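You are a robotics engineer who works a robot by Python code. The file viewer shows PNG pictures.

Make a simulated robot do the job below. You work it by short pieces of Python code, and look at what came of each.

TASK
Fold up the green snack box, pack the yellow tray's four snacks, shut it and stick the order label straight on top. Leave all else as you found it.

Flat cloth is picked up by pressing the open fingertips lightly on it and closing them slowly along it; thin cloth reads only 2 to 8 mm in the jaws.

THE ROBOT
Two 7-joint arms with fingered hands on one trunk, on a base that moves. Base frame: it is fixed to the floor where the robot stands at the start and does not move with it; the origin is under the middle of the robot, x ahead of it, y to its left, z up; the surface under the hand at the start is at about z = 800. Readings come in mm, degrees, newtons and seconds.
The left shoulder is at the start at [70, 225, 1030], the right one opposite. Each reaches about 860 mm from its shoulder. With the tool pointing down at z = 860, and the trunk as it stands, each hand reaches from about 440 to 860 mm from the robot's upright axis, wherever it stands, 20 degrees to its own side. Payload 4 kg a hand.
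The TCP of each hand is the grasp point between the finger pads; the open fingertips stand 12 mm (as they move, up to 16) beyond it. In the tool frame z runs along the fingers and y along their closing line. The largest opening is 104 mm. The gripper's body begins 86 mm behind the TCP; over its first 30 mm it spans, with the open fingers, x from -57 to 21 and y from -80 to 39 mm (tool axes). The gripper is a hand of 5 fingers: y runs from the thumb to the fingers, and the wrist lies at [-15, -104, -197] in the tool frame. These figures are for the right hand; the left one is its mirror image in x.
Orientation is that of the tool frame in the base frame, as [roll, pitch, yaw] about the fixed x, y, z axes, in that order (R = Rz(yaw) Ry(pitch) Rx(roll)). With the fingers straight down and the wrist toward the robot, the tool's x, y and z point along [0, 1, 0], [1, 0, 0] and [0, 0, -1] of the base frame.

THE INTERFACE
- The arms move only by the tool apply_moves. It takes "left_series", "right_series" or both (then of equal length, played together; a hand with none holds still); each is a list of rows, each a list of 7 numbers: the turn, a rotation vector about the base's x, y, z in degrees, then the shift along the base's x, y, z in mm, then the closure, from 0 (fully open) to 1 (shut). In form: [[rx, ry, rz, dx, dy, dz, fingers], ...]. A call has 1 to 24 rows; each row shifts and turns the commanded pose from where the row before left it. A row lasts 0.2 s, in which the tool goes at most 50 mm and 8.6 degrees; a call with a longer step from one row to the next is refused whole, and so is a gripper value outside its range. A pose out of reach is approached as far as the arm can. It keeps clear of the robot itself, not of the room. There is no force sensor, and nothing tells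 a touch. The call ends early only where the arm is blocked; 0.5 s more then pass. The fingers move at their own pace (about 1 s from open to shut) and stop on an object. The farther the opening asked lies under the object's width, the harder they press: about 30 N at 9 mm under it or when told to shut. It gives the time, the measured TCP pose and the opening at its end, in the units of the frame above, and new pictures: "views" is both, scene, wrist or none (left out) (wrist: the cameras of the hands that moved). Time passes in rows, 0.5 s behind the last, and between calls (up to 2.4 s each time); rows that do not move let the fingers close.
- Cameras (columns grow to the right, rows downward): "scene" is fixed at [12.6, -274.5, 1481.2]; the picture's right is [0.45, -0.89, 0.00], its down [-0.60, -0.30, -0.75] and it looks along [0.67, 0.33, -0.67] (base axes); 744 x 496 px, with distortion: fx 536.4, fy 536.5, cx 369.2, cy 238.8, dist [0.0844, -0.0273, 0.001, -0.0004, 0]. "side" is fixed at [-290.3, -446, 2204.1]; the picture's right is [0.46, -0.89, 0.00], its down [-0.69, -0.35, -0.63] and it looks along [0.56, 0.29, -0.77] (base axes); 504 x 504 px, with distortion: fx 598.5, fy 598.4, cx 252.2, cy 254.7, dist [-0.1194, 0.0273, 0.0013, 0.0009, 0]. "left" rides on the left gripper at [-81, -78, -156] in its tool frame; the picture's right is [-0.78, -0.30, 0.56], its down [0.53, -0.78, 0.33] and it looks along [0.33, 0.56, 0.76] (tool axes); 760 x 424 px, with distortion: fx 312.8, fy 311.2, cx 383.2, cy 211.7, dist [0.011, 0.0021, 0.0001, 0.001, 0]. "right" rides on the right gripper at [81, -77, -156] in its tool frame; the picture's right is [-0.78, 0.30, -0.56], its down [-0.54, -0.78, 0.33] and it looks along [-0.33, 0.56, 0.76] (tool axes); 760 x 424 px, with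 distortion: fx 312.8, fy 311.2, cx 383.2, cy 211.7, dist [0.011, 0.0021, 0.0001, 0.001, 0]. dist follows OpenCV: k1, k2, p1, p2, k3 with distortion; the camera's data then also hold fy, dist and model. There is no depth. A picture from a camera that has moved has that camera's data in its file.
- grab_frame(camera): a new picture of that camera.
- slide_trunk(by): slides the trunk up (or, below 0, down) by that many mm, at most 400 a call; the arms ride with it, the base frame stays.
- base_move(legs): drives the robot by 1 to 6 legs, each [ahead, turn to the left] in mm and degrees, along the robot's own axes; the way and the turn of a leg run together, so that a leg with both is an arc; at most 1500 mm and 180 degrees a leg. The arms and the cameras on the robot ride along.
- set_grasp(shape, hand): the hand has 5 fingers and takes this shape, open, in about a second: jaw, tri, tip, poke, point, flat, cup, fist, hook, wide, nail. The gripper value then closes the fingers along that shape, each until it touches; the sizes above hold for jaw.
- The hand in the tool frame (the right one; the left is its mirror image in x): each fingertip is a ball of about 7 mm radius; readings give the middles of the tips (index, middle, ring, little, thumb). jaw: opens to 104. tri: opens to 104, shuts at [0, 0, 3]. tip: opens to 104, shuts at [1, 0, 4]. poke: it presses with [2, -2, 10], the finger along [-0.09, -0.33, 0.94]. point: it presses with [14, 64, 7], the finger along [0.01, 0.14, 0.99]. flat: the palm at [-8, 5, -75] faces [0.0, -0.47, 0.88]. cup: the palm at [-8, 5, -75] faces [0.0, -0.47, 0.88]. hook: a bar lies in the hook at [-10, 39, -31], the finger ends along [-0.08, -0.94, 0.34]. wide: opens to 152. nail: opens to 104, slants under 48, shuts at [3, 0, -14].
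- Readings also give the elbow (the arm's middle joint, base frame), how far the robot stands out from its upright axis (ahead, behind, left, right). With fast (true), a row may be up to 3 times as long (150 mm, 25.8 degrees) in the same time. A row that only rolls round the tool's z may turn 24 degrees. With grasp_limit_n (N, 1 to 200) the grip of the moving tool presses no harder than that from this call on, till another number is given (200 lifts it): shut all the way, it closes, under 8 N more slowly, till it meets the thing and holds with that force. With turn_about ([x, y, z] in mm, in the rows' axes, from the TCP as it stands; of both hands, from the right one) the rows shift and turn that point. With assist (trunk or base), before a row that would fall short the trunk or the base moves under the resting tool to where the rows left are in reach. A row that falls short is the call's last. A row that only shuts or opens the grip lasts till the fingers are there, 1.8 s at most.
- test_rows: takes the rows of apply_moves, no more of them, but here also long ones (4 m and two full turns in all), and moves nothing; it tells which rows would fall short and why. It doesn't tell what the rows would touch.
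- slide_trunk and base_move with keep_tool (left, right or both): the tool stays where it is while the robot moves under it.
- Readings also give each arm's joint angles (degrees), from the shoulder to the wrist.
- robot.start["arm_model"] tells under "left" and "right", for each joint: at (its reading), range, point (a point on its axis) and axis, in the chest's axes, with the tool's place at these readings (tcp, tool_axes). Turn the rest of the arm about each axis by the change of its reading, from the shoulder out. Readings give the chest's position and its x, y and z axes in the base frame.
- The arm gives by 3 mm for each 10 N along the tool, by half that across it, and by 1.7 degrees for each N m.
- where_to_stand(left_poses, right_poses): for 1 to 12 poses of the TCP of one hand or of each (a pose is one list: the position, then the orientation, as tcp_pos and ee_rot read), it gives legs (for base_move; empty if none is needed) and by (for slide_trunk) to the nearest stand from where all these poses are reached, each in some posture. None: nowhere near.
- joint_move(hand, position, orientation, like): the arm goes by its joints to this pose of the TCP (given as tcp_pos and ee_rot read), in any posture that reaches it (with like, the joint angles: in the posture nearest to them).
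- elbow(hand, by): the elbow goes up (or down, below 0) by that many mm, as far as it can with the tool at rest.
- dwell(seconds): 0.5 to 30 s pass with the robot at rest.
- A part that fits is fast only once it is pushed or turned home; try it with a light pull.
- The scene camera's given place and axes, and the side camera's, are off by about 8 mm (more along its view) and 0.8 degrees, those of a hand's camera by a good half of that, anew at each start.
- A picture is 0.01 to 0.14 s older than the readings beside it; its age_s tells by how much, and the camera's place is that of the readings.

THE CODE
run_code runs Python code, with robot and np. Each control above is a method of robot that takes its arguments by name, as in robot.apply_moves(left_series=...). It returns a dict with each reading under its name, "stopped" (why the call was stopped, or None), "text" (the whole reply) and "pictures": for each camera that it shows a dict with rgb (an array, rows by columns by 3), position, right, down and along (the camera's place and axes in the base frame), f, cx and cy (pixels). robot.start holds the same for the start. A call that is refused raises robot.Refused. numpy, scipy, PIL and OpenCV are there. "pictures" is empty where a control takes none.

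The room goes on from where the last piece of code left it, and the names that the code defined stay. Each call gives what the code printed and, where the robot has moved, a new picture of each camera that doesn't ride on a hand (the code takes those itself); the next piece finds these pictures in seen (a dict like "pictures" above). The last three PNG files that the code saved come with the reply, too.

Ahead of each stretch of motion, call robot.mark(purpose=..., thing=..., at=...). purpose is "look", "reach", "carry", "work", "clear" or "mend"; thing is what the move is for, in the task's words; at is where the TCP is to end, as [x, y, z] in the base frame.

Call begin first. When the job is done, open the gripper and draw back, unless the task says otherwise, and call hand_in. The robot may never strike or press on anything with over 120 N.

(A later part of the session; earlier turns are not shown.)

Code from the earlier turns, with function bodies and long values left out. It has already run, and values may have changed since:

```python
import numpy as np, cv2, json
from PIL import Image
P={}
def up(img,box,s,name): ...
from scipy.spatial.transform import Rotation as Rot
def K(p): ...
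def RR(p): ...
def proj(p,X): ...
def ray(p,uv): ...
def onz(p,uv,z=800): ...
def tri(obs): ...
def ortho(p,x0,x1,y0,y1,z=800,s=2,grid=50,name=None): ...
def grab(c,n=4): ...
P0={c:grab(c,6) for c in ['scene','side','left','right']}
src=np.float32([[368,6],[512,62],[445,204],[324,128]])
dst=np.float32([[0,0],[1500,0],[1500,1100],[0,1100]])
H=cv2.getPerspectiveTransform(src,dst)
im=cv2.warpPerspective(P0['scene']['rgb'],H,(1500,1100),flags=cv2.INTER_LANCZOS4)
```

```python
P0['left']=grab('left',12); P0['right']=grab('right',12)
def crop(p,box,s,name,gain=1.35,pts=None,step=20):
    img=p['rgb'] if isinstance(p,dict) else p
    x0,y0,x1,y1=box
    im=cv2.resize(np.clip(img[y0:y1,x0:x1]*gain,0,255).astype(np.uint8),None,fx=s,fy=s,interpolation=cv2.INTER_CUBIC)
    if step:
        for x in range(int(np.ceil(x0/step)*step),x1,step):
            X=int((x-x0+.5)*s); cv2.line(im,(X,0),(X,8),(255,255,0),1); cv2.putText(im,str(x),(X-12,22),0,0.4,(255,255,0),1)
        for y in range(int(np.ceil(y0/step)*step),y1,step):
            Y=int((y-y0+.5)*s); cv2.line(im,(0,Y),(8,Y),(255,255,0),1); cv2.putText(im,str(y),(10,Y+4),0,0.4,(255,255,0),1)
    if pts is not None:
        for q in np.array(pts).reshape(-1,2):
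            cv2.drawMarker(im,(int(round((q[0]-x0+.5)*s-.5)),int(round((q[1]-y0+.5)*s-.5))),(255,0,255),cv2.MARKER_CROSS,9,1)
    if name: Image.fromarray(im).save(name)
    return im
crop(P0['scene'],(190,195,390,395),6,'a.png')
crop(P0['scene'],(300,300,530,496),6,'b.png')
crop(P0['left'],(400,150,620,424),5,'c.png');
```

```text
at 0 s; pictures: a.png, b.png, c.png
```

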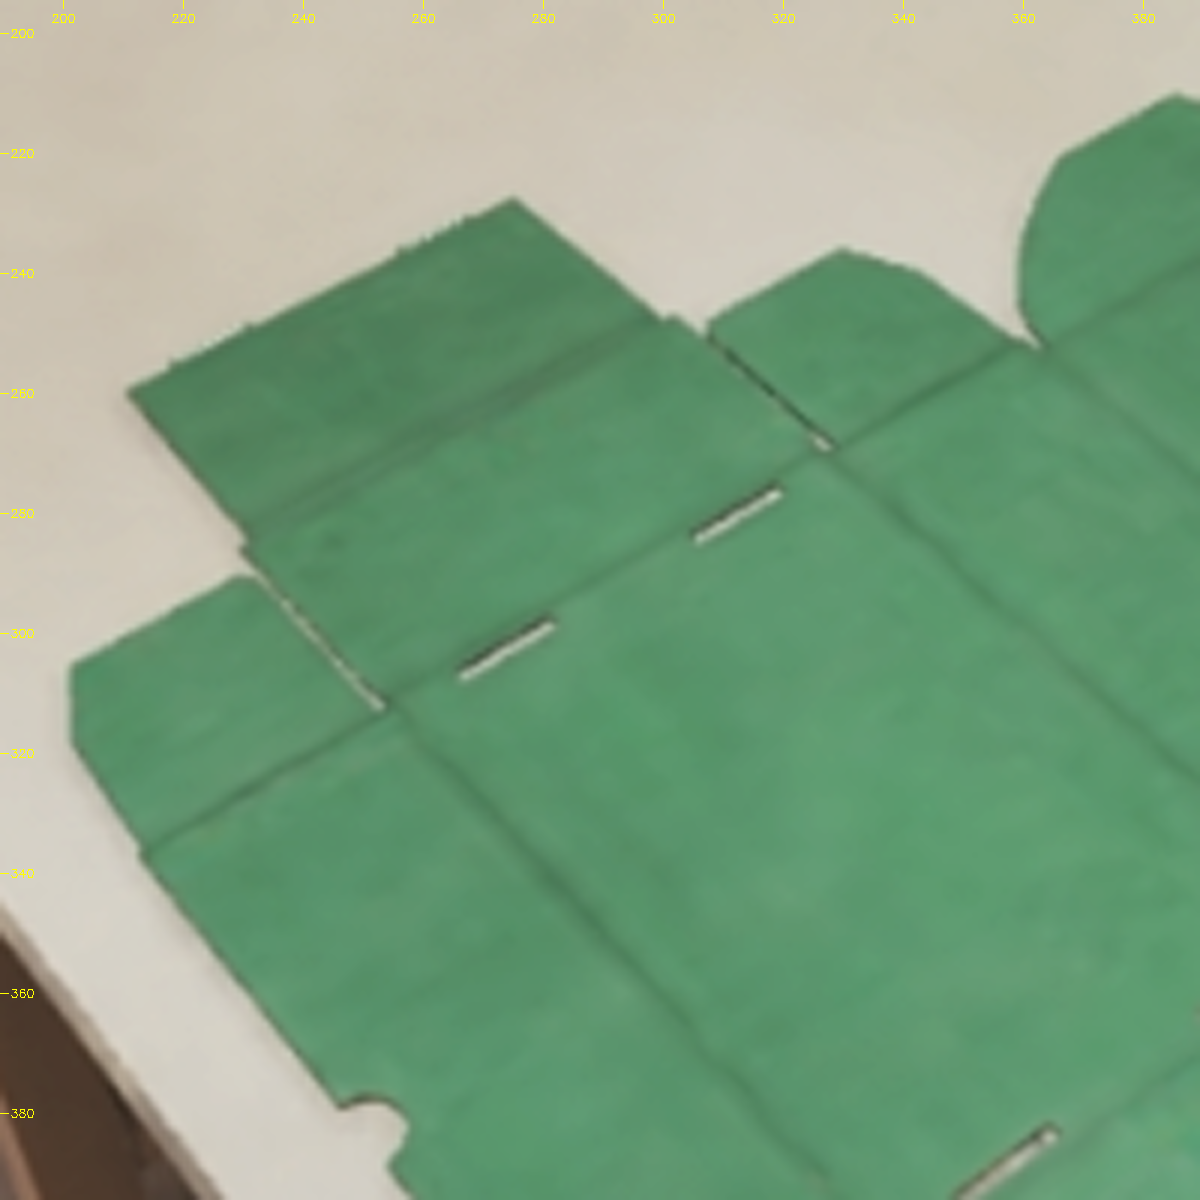

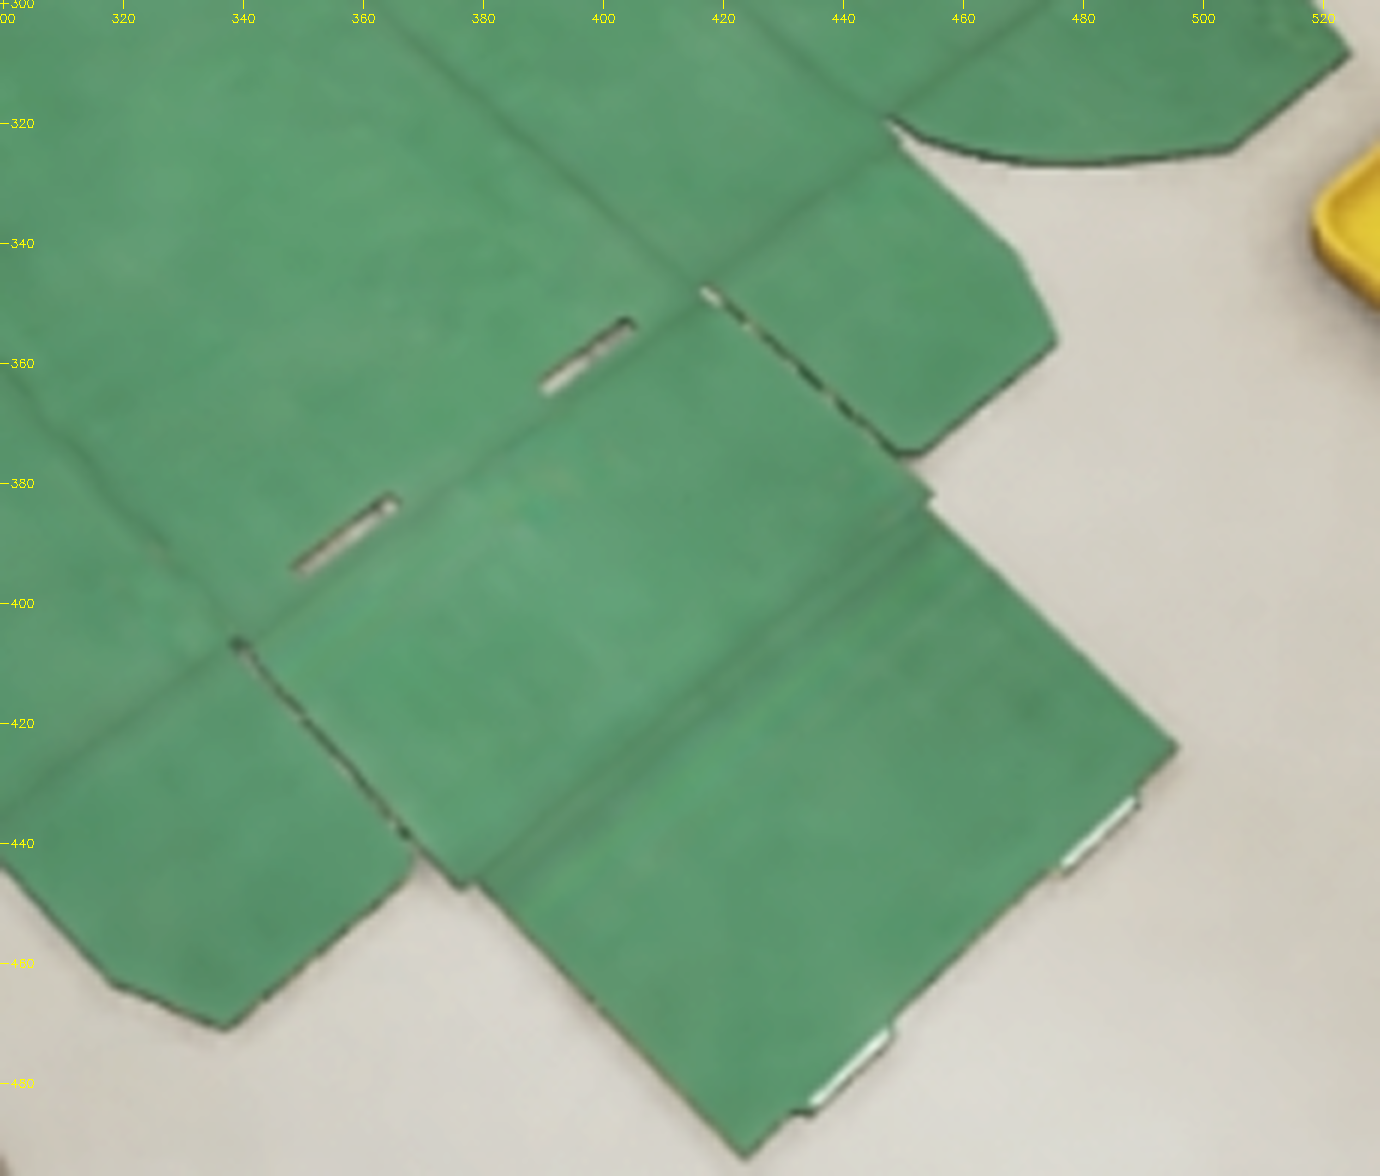

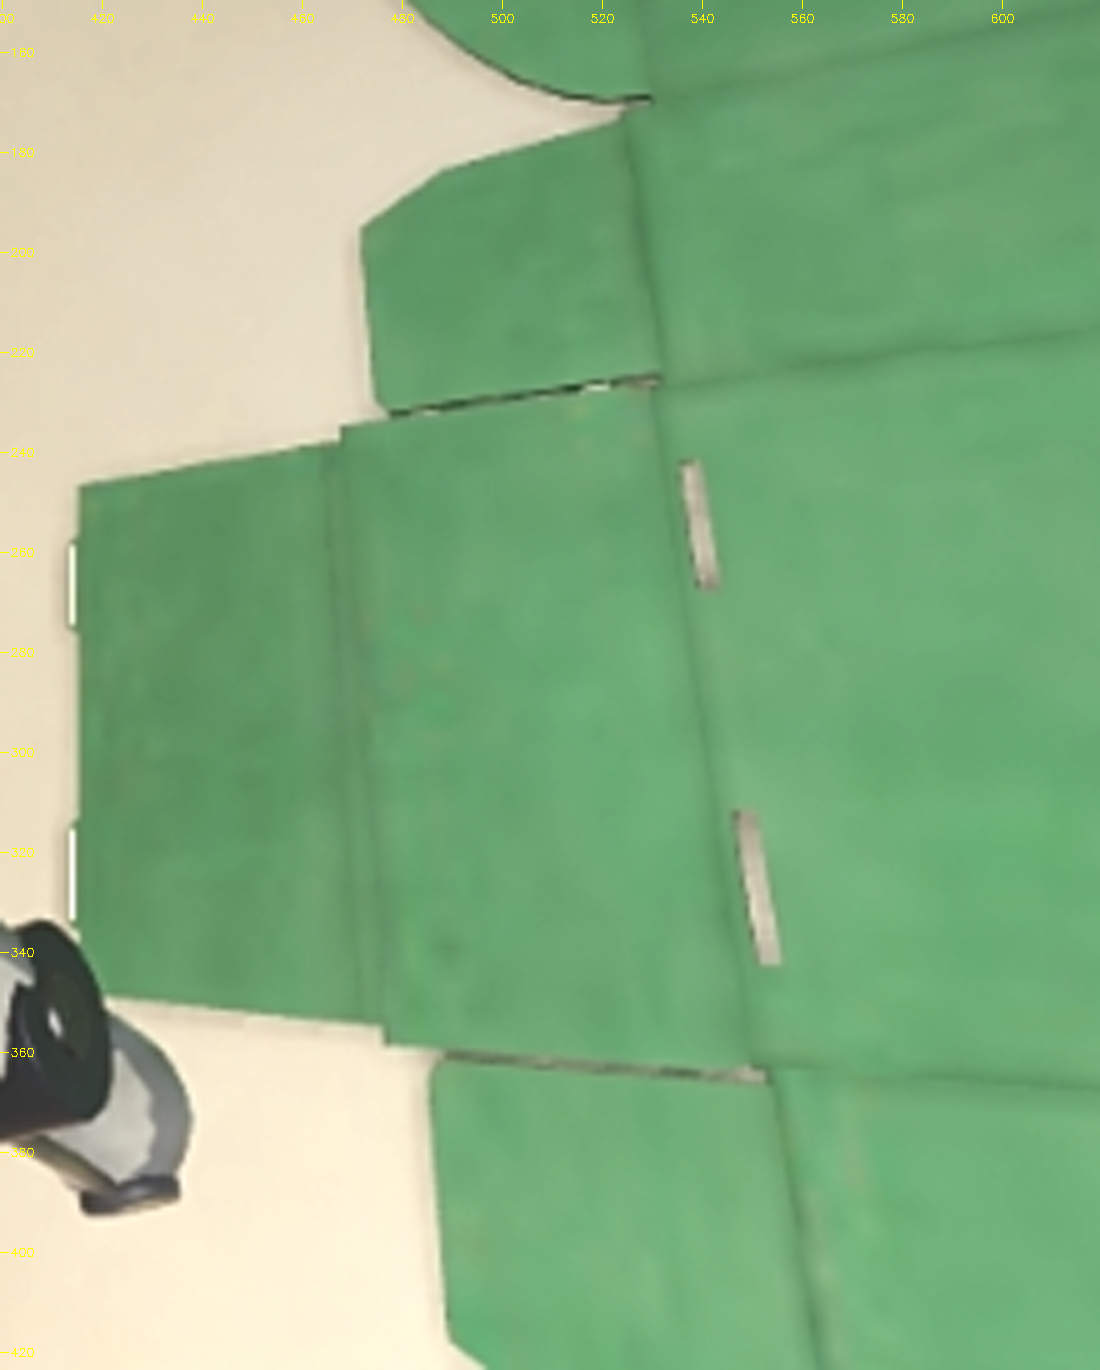

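```python
crop(P0['scene'],(340,150,570,340),6,'a.png')
crop(P0['left'],(450,0,760,200),4,'b.png')
crop(P0['right'],(0,0,400,400),3,'c.png');
```

```text
at 0 s; pictures: a.png, b.png, c.png
```

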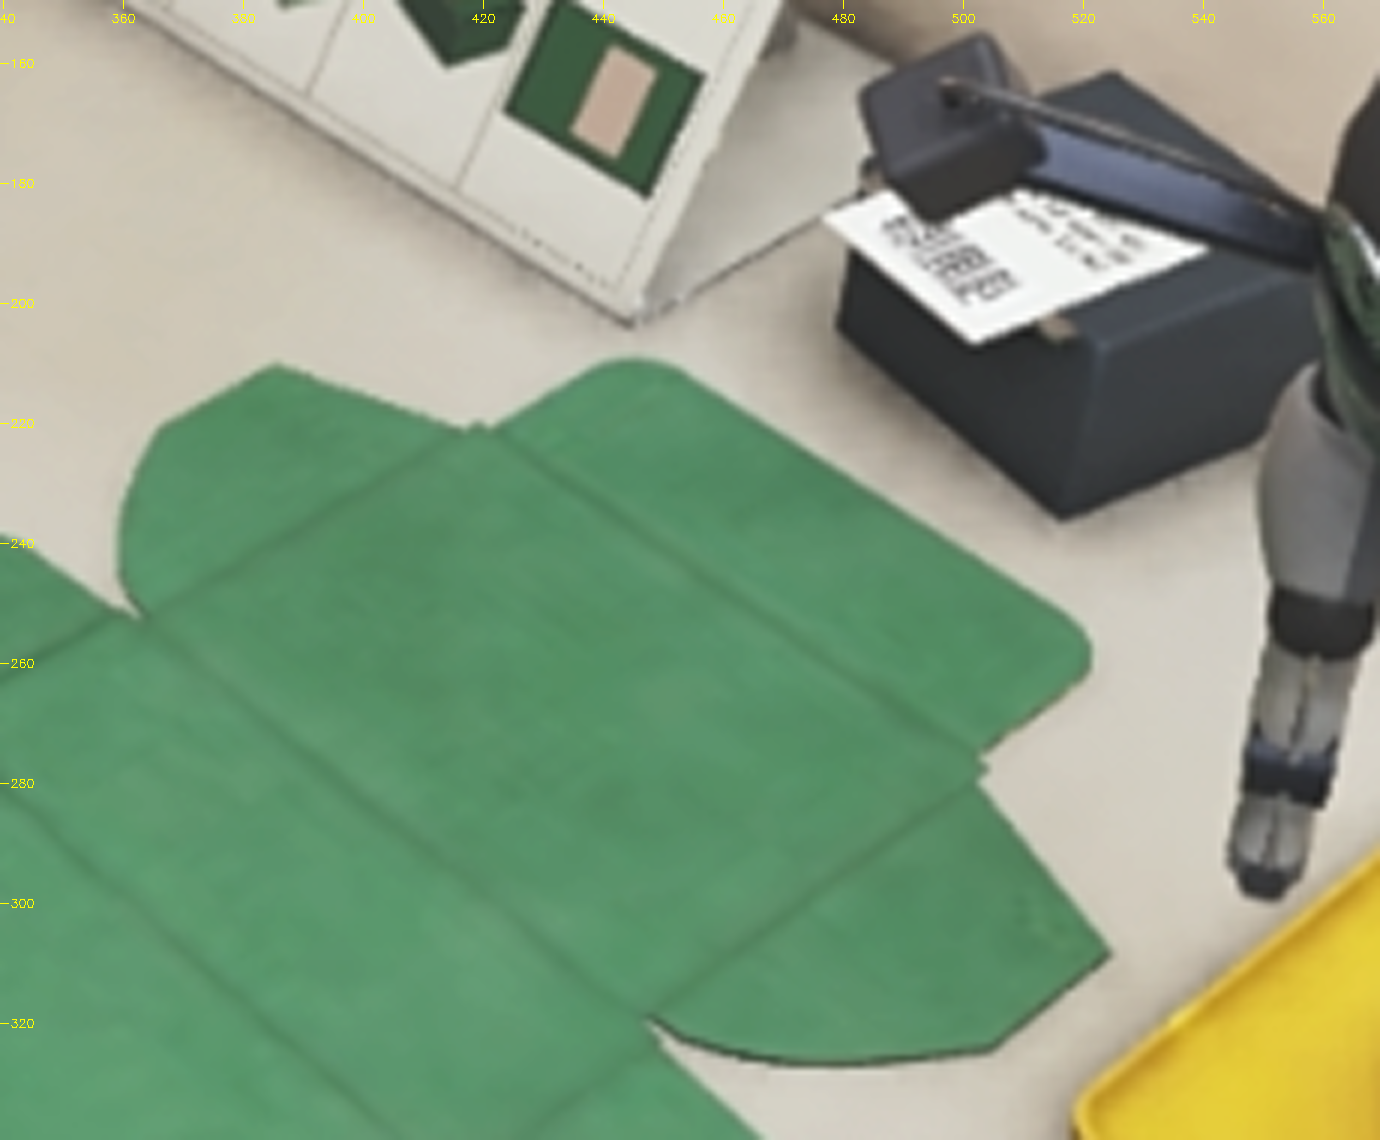

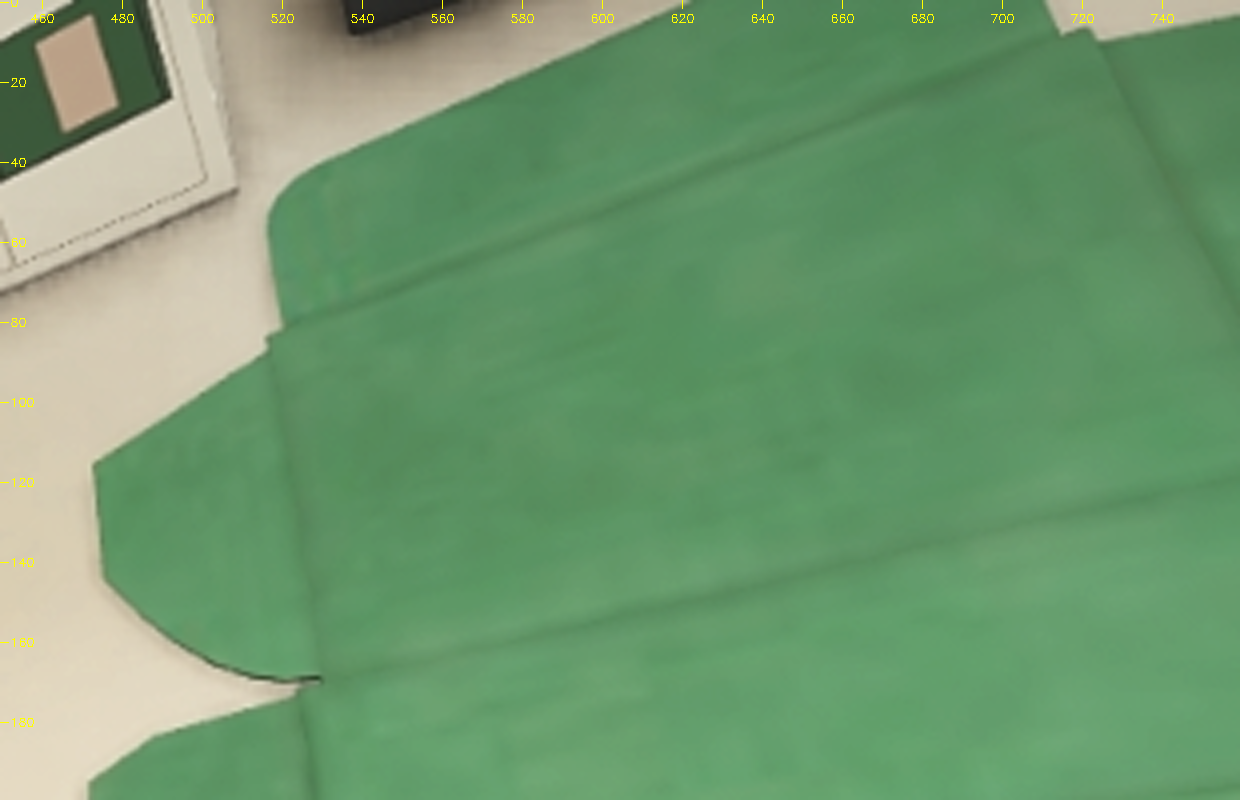

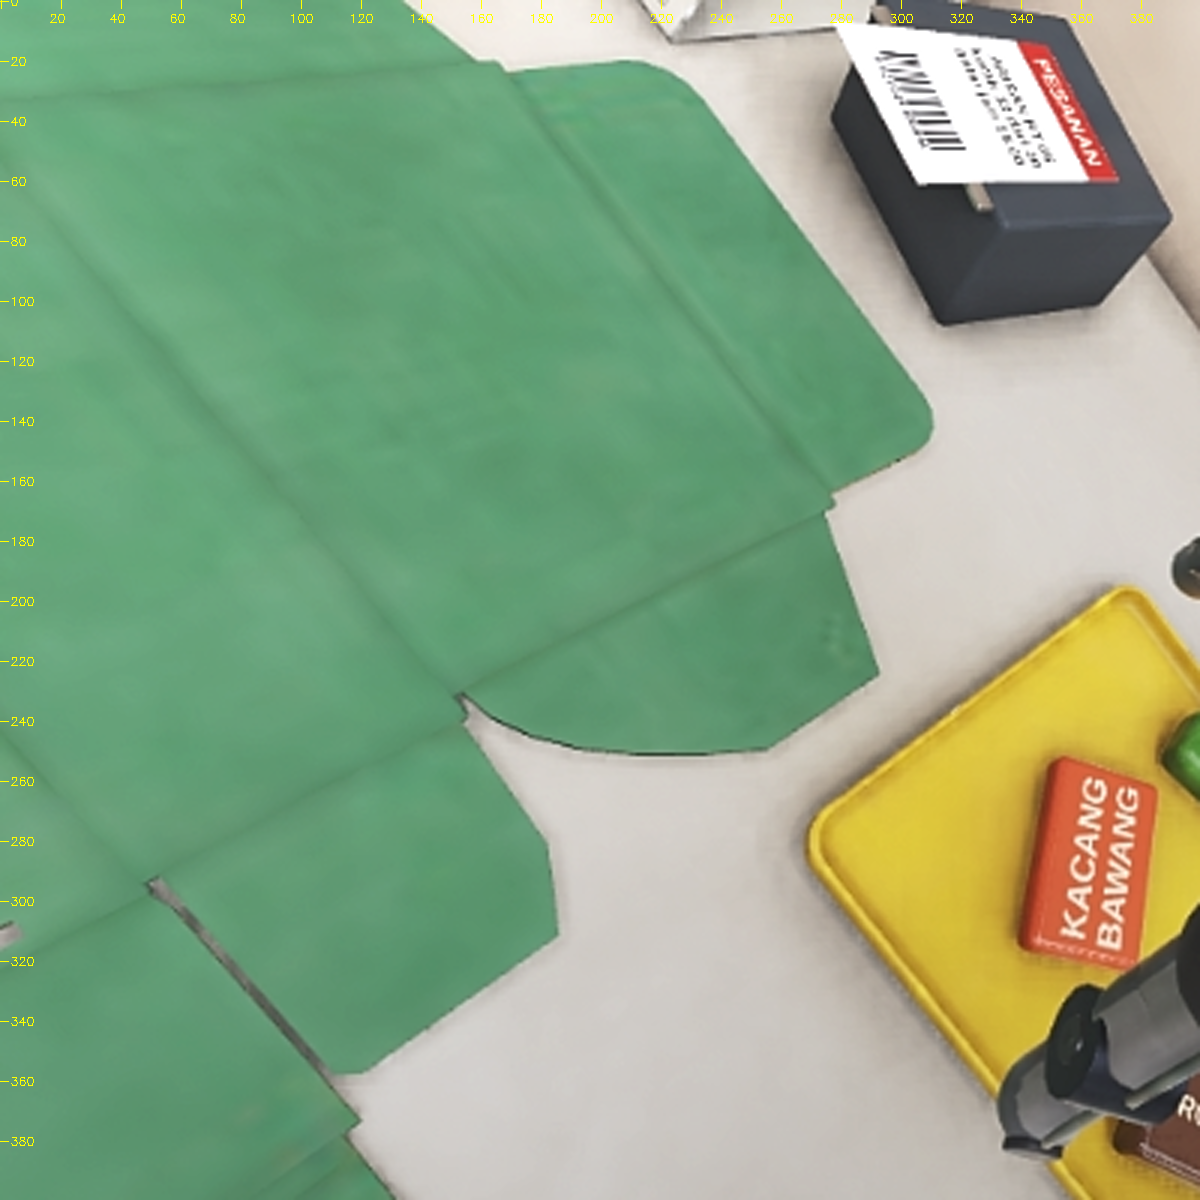

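```python
S0=robot.start
def Rof(e): return Rot.from_euler('xyz',e,degrees=True).as_matrix()
def tipsW(r,h):
    return np.array(r[h+'_tcp_pos'])+np.array(r[h+'_fingertips'])@Rof(r[h+'_ee_rot']).T
T=np.r_[tipsW(S0,'left'),tipsW(S0,'right')]
crop(P0['side'],(140,200,390,425),6,'a.png',pts=proj(P0['side'],T))
a=crop(P0['scene'],(190,90,300,200),6,None,pts=proj(P0['scene'],T)); b=crop(P0['scene'],(510,200,620,310),6,None,pts=proj(P0['scene'],T))
Image.fromarray(np.hstack([a,b])).save('b.png')
a=crop(P0['left'],(280,140,460,410),4,None,pts=proj(P0['left'],T)); b=crop(P0['right'],(310,140,490,410),4,None,pts=proj(P0['right'],T))
Image.fromarray(np.hstack([a,b])).save('c.png')
```

```text
at 0 s; pictures: a.png, b.png, c.png
```

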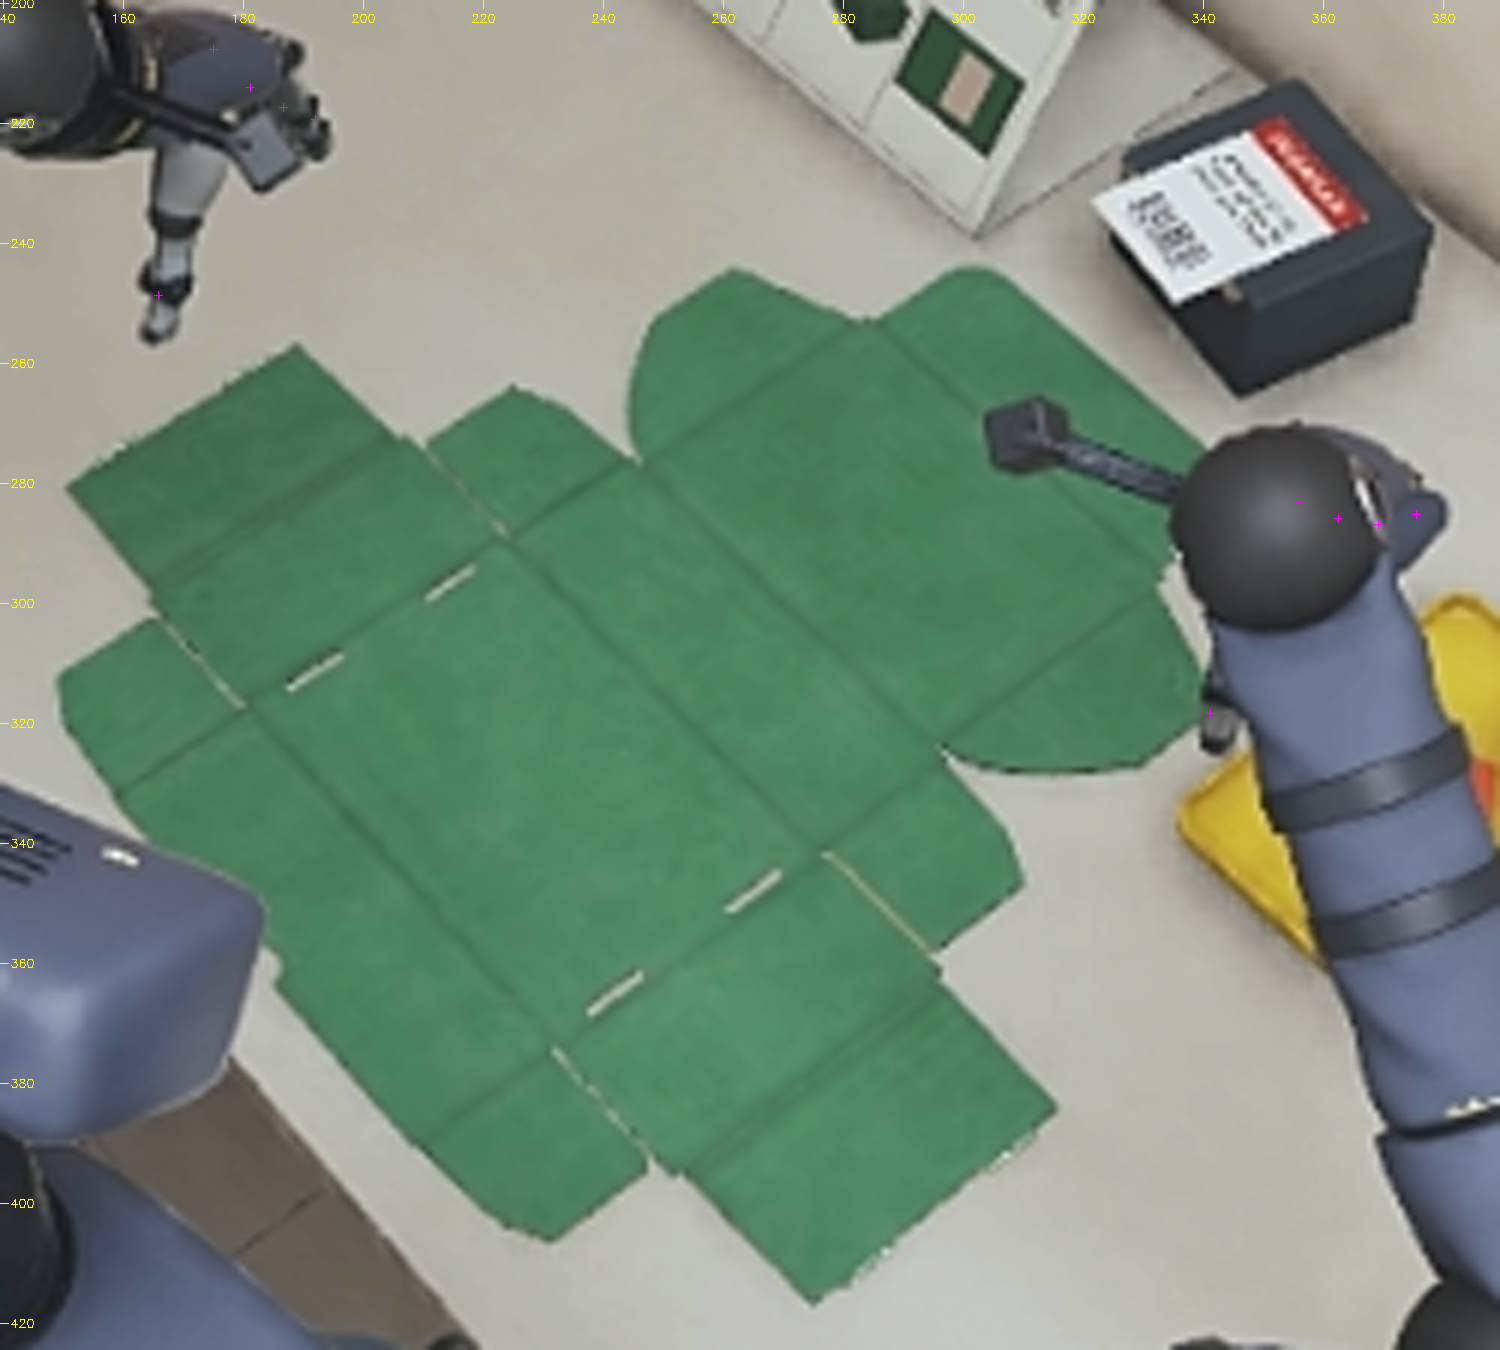

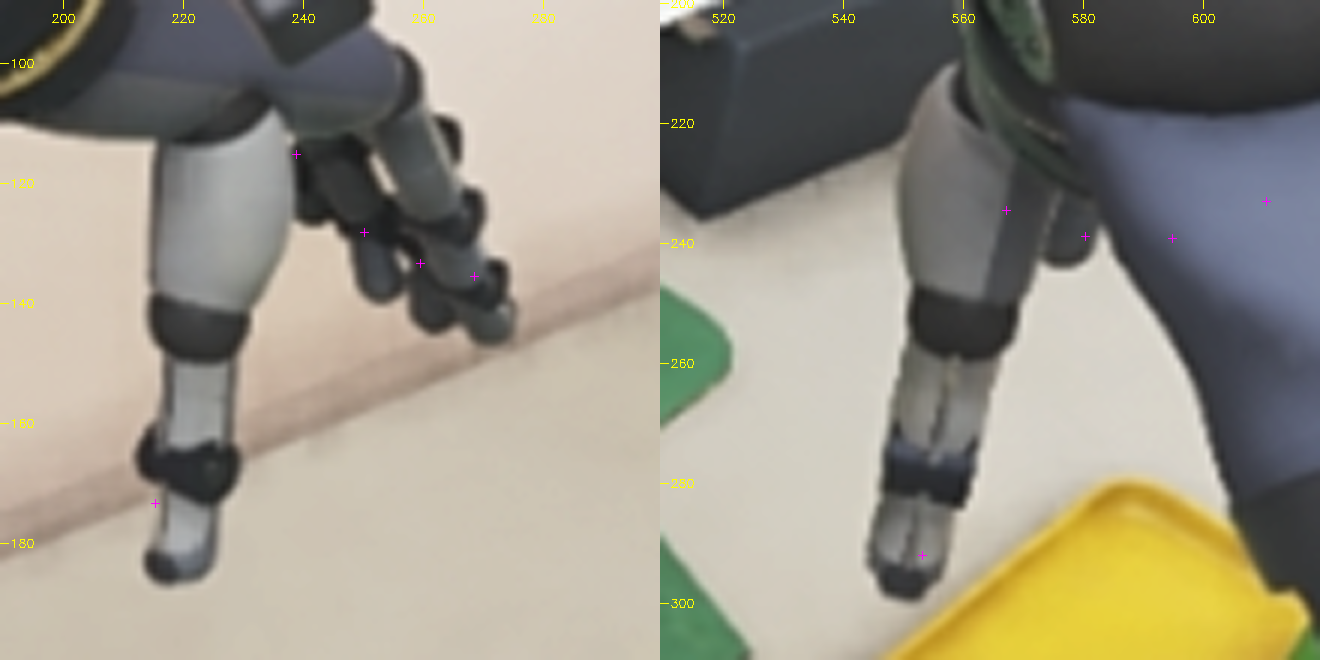

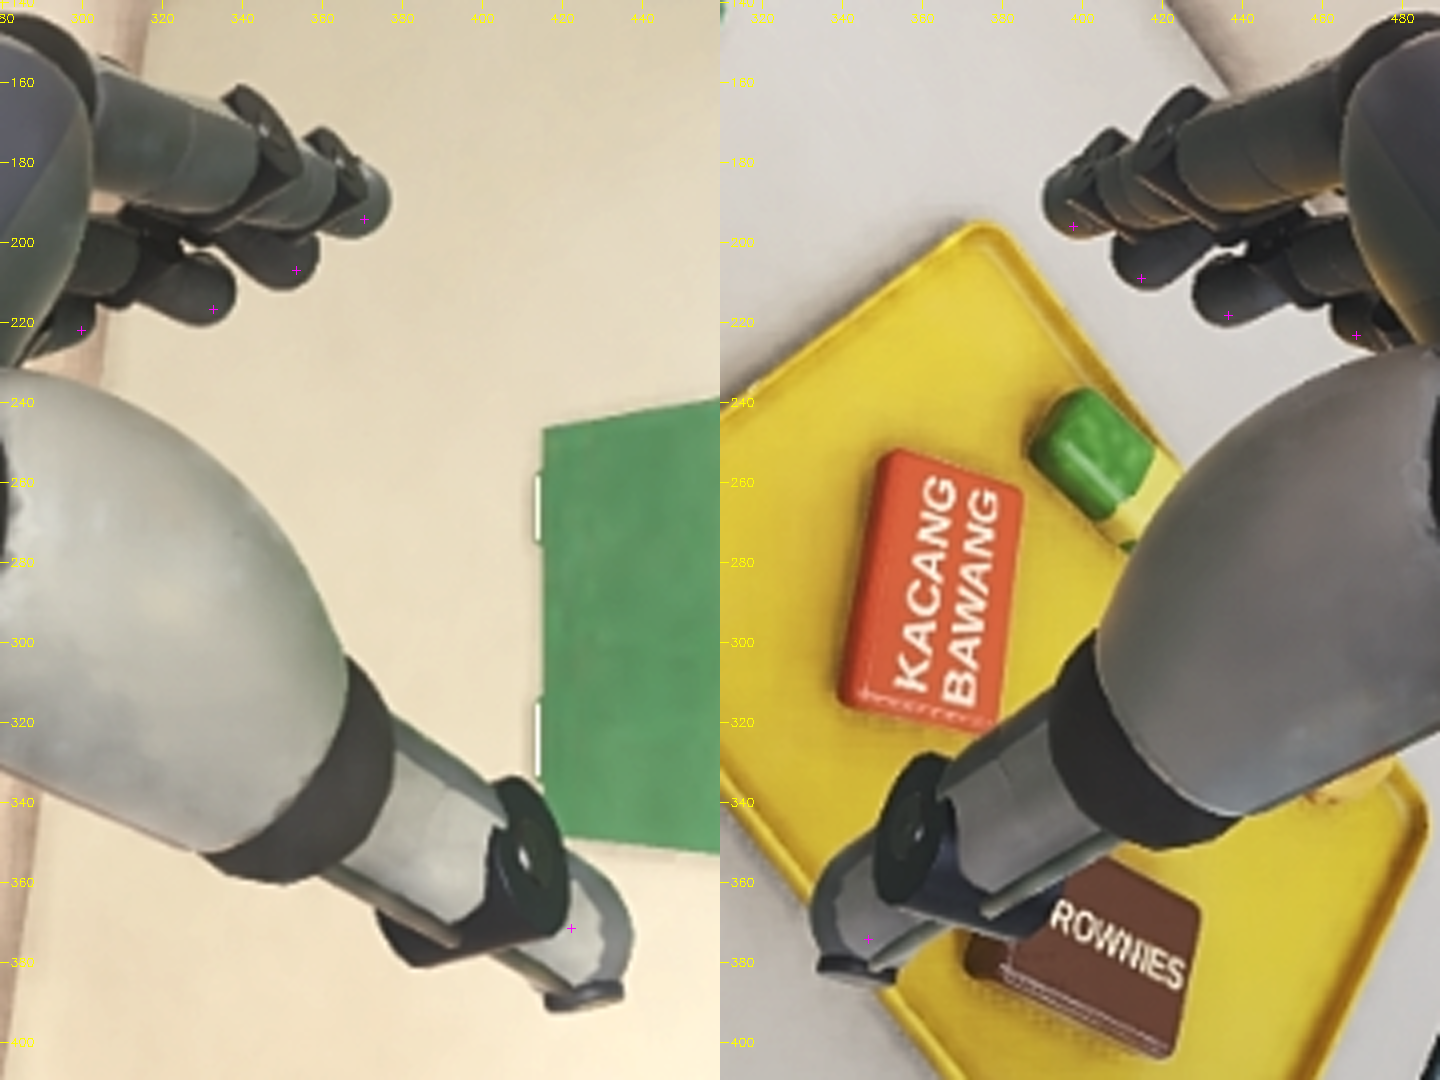

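```python
from scipy.optimize import least_squares
def px(o,s,d): return {k:np.array([o[0]+(v[0]+.5)/s-.5,o[1]+(v[1]+.5)/s-.5]) for k,v in d.items()}
O={c:{} for c in P0}
O['scene'].update(px((190,195),6,dict(LIf=(513,197),LIn=(125,390),LOf=(676,315),LOn=(239,551),BLt=(842,247),BLc=(922,271),FLt=(69,666),FLc=(71,742),FWL=(139,858),sLB=(738,513),sLF=(507,650),WLr=(1044,350),WLt=(1176,92),WL2=(1060,156))))
O['scene'].update(px((300,300),6,dict(sRB=(588,356),sRF=(346,534),RIf=(1180,746),RIn=(745,1160),ROf=(935,493),ROn=(461,891),BRt=(1059,342),BRc=(1018,252),FRt=(226,1031),FRc=(113,987),WRt=(1352,54),WR2=(1233,151),WRr=(886,118))))
O['scene'].update(px((340,150),6,dict(LidL=(479,422),LidR=(989,769),labNL=(822,214),labNR=(975,346),prNR=(1062,521),prNL=(836,326),card=(632,326))))
O['left'].update(px((400,150),5,dict(LIf=(79,486),LOf=(341,427),LOn=(385,1043),BLt=(360,229),BLc=(443,171),FLt=(449,1339),sLB=(700,525),sLF=(757,888),WLr=(654,98))))
O['left'].update(px((450,0),4,dict(WLt=(92,464),WL2=(103,578),LidL=(265,336),LidR=(1090,28),card=(238,190),prNL=(349,36))))
O['right'].update(px((0,0),3,dict(LidL=(499,62),LidR=(836,504),WRt=(879,673),WR2=(768,749),WRr=(460,694),BRt=(559,934),BRc=(548,843),ROf=(361,1121),labNL=(835,23),labNR=(918,185),labFR=(1119,180),labFL=(1048,45),prNR=(941,326),prNL=(831,118),card=(673,41))))
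O['side'].update(px((140,200),6,dict(LIf=(297,343),LIn=(65,488),LOf=(406,435),LOn=(148,603),BLt=(513,384),BLc=(563,404),FLt=(56,680),sLB=(450,583),sLF=(315,672),sRB=(753,891),sRF=(614,993),RIf=(1058,1108),RIn=(813,1305),ROf=(942,969),ROn=(674,1177),BRt=(1026,883),BRc=(1006,832),FRt=(551,1243),FRc=(503,1223),WLt=(733,267),WL2=(654,319),WR2=(1143,768),WLr=(641,465),WRr=(940,748),labNL=(1091,202),labNR=(1178,305),labFR=(1367,219),labFL=(1279,116),prNR=(1242,398),card=(976,238))))
nomR=np.array([[6.2,58.3,3],[-11,58.8,4.2],[-28,59.6,-0.3],[-42.8,57.2,-19],[0,-58.8,1.8]]); nomL=nomR*[-1,1,1]
TL=np.array(S0['left_tcp_pos'])+nomL@Rof(S0['left_ee_rot']).T; TR=np.array(S0['right_tcp_pos'])+nomR@Rof(S0['right_ee_rot']).T
KN=[]
for c,o,s,lst in [('scene',(190,90),6,[(TL[0],(490,320)),(TL[1],(433,310)),(TL[2],(379,280)),(TL[4],(188,555))]),('scene',(510,200),6,[(TR[4],(246,562))]),
   ('left',(280,140),4,[(TL[0],(355,203)),(TL[1],(284,255)),(TL[2],(200,289)),(TL[4],(580,940))]),('right',(310,140),4,[(TR[0],(358,203)),(TR[1],(427,255)),(TR[2],(508,290)),(TR[4],(143,915))]),
   ('side',(140,200),6,[(TL[4],(160,325)),(TR[4],(1218,730))])]:
    for X,v in lst: KN.append((c,X,px(o,s,{'a':v})['a']))
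names=sorted({k for c in O for k in O[c] if sum(k in O[d] for d in O)>=2})
cams=['scene','side','left','right']
def corr(p,d):
    q=dict(p); R0=RR(p); R1=Rot.from_rotvec(d[3:],degrees=True).as_matrix()@R0
    q['position']=p['position']+d[:3]@R0; q['right'],q['down'],q['along']=R1; return q
X0=np.array([tri([(P0[c],O[c][k]) for c in cams if k in O[c]])[0] for k in names])
def res(v):
    D=v[:24].reshape(4,6); X=v[24:-1].reshape(-1,3); zt=v[-1]; r=[]
    C={c:corr(P0[c],D[i]) for i,c in enumerate(cams)}
    for i,c in enumerate(cams):
        ks=[k for k in names if k in O[c]]
        r+=list(((proj(C[c],X[[names.index(k) for k in ks]])-np.array([O[c][k] for k in ks]))/0.35).ravel())
        sp,sr=(6,0.6) if i<2 else (3,0.35)
        r+=list(D[i,:3]/sp)+list(D[i,3:]/sr)
    for c,Xk,uv in KN: r+=list((proj(C[c],Xk)-uv)/(0.8 if c in('scene','side') else 1.5))
    for k in ['sLB','sLF','sRB','sRF']: r.append((X[names.index(k),2]-zt-1)/0.3)
    for k in ['prNR','prNL','card']: r.append((X[names.index(k),2]-zt-1)/1.5)
    return np.array(r)
sol=least_squares(res,np.r_[np.zeros(24),X0.ravel(),800],loss='soft_l1')
D=sol.x[:24].reshape(4,6); XX=dict(zip(names,sol.x[24:-1].reshape(-1,3)))
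print(D.round(2),sol.x[-1],np.sqrt(np.mean(sol.fun**2)))
cov=np.linalg.inv(sol.jac.T@sol.jac); print('sd zt',np.sqrt(cov[-1,-1]), np.sqrt(np.diag(cov))[24:27])
for k in names: print(k,XX[k].round(1),[c for c in cams if k in O[c]])
CAL={c:D[i] for i,c in enumerate(cams)}
```

```text
[[ -4.11  -4.33 -18.72  -0.11  -0.13  -0.71]
 [  0.27   0.14  -0.71  -0.4    0.04  -0.63]
 [  0.08   1.8    6.05   0.26  -0.21   0.04]
 [ -0.23   4.87   0.56  -0.38   0.02   0.12]] 798.206732085594 0.538066869816998
sd zt 1.894767734544468 [2.04750187 1.1272968  2.63094463]
BLc [680.9 119.5 796.5] ['scene', 'side', 'left']
BLt [678.1 147.2 798.8] ['scene', 'side', 'left']
BRc [ 548.1 -180.3  801.4] ['scene', 'side', 'right']
BRt [ 526.4 -198.4  800.2] ['scene', 'side', 'right']
FLt [425.3 256.5 799.2] ['scene', 'side', 'left']
FRc [226.3 -99.2 920. ] ['scene', 'side']
FRt [276.5 -88.8 797.5] ['scene', 'side']
LIf [653.7 258.5 798.7] ['scene', 'side', 'left']
LIn [521.  312.8 802. ] ['scene', 'side']
LOf [627.8 179.9 797.5] ['scene', 'side', 'left']
LOn [483.7 242.3 797.2] ['scene', 'side', 'left']
LidL [801.1   7.  798.2] ['scene', 'left', 'right']
LidR [ 713.5 -191.8  798.7] ['scene', 'left', 'right']
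RIf [ 425.7 -257.1  807.8] ['scene', 'side']
RIn [ 299.4 -200.5  800.6] ['scene', 'side']
ROf [ 468.1 -184.5  802.3] ['scene', 'side', 'right']
ROn [ 335.2 -117.5  779.5] ['scene', 'side']
WL2 [750.  103.1 799.2] ['scene', 'side', 'left']
WLr [663.2  65.1 799.2] ['scene', 'side', 'left']
WLt [799.5  82.2 799.1] ['scene', 'side', 'left']
WR2 [ 608.5 -221.6  798.9] ['scene', 'side', 'right']
WRr [ 576.3 -133.6  801. ] ['scene', 'side', 'right']
WRt [ 657.5 -242.2  798.8] ['scene', 'right']
card [872.3 -21.8 798.9] ['scene', 'side', 'left', 'right']
labFL [ 955.5 -150.2  873.3] ['side', 'right']
labFR [ 909.2 -212.5  874.3] ['side', 'right']
labNL [857.1 -86.3 875.7] ['scene', 'side', 'right']
labNR [ 820.2 -147.2  869. ] ['scene', 'side', 'right']
prNL [901.6 -86.4 798.6] ['scene', 'left', 'right']
prNR [ 833.2 -183.7  799.1] ['scene', 'side', 'right']
sLB [558.6 115.7 799.2] ['scene', 'side', 'left']
sLF [483.3 148.2 799.2] ['scene', 'side', 'left']
sRB [469.4 -90.1 799.2] ['scene', 'side']
sRF [395.4 -57.5 799.2] ['scene', 'side']
at 0 s; pictures: none, as the robot has not moved
```

```python
flat=[k for k in names if not k.startswith(('lab','pr','card'))]
X0=np.array([XX[k] if k not in flat else onz(corr(P0['scene'],CAL['scene']),O['scene'][k],800)[0] for k in names])
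def res2(v):
    X=v[24:-1].reshape(-1,3); zt=v[-1]
    return np.r_[res(v),[(X[names.index(k),2]-zt-1.3)/0.7 for k in flat]]
sol=least_squares(res2,np.r_[D.ravel(),X0.ravel(),799],loss='soft_l1')
D=sol.x[:24].reshape(4,6); XX=dict(zip(names,sol.x[24:-1].reshape(-1,3))); print(D.round(2),sol.x[-1],np.sqrt(np.mean(sol.fun**2)))
CAL={c:D[i] for i,c in enumerate(cams)}
C0={c:corr(P0[c],CAL[c]) for c in cams}
ctr=np.mean([XX[k] for k in ['sLB','sLF','sRB','sRF']],0)
pairs=[('sLB','sRB'),('sLF','sRF'),('LIf','RIf'),('LIn','RIn'),('LOf','ROf'),('LOn','ROn'),('BLt','BRt'),('FLt','FRt'),('WLt','WRt'),('LidL','LidR')]
v=sum(XX[a]-XX[b] for a,b in pairs); th=np.degrees(np.arctan2(v[1],v[0]))-90; print(ctr,th)
Rb=Rot.from_euler('z',th,degrees=True).as_matrix()
for k in names: print(k,((XX[k]-ctr)@Rb).round(1))
def orthoB(p,o,th,u0,u1,v0,v1,z,s=2,grid=25,name=None,gain=1.3):
    us=np.arange(u1,u0,-1/s); vs=np.arange(v1,v0,-1/s)
    U,V=np.meshgrid(us,vs,indexing='ij'); c,sn=np.cos(np.radians(th)),np.sin(np.radians(th))
    uv=proj(p,np.stack([o[0]+c*U-sn*V,o[1]+sn*U+c*V,np.full_like(U,z)],-1)).astype(np.float32)
    im=np.clip(cv2.remap(p['rgb'],uv[...,0],uv[...,1],cv2.INTER_CUBIC)*gain,0,255).astype(np.uint8)
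    for x in np.arange(np.ceil(u0/grid)*grid,u1,grid):
        for y in np.arange(np.ceil(v0/grid)*grid,v1,grid):
            cv2.drawMarker(im,(int(round((v1-y)*s)),int(round((u1-x)*s))),(255,0,255),cv2.MARKER_CROSS,5,1)
        cv2.putText(im,str(int(x)),(0,int((u1-x)*s)+4),0,0.4,(255,255,0),1)
    for y in np.arange(np.ceil(v0/grid)*grid,v1,grid):
        cv2.putText(im,str(int(y)),(int((v1-y)*s)-12,12),0,0.4,(255,255,0),1)
    if name: Image.fromarray(im).save(name)
    return im
orthoB(C0['scene'],ctr,th,-220,480,-340,340,800,2,name='a.png');
orthoB(C0['side'],ctr,th,-400,600,-750,600,800,1.1,grid=50,name='b.png');
```

```text
[[ -4.    -1.83 -18.39  -0.29  -0.12  -0.7 ]
 [ -0.47   0.86  -0.99  -0.44   0.02  -0.62]
 [  0.23   1.73   5.17   0.23  -0.18   0.1 ]
 [ -0.17   5.54   1.15  -0.54   0.04   0.02]] 798.9939220124522 0.6219974409492519
[476.60519115  28.76448066 800.05863867] -23.475856287054157
BLc [ 1.500e+02  1.633e+02 -1.000e-01]
BLt [137.5 188.4   0.3]
BRc [ 149.5 -162.7    0.4]
BRt [ 1.367e+02 -1.881e+02  1.000e-01]
FLt [-137.6  187.7    0.3]
FRc [-149.7 -165.1    0.3]
FRt [-137.1 -188.5    0.2]
LIf [ 70.7 280.4   0.3]
LIn [-71.3 280.4   0.3]
LOf [7.790e+01 1.977e+02 1.000e-01]
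LOn [-78.5 197.3  -0.2]
LidL [ 3.060e+02  1.089e+02 -1.000e-01]
LidR [ 3.048e+02 -1.080e+02  2.000e-01]
RIf [  71.3 -280.1    0.3]
RIn [-7.090e+01 -2.807e+02  2.000e-01]
ROf [  77.8 -198.5    0.9]
ROn [ -78.  -198.4    0.2]
WL2 [221.1 176.8   0.3]
WLr [156.6 107.3   0.3]
WLt [274.8 177.3   0.3]
WR2 [ 220.7 -176.9   -0. ]
WRr [ 156.8 -108.6    0.3]
WRt [ 2.736e+02 -1.762e+02  1.000e-01]
card [3.830e+02 1.111e+02 2.000e-01]
labFL [510.7  26.8  74.1]
labFR [493.4 -48.7  74.7]
labNL [394.9  46.   76.5]
labNR [385.  -24.6  70. ]
prNL [ 4.355e+02  6.360e+01 -1.000e-01]
prNR [ 4.119e+02 -5.250e+01 -2.000e-01]
sLB [ 40.6 112.    0. ]
sLF [-41.3 111.7   0. ]
sRB [  40.7 -112.    -0. ]
sRF [ -40.1 -111.7   -0. ]
at 0 s; pictures: a.png, b.png
```

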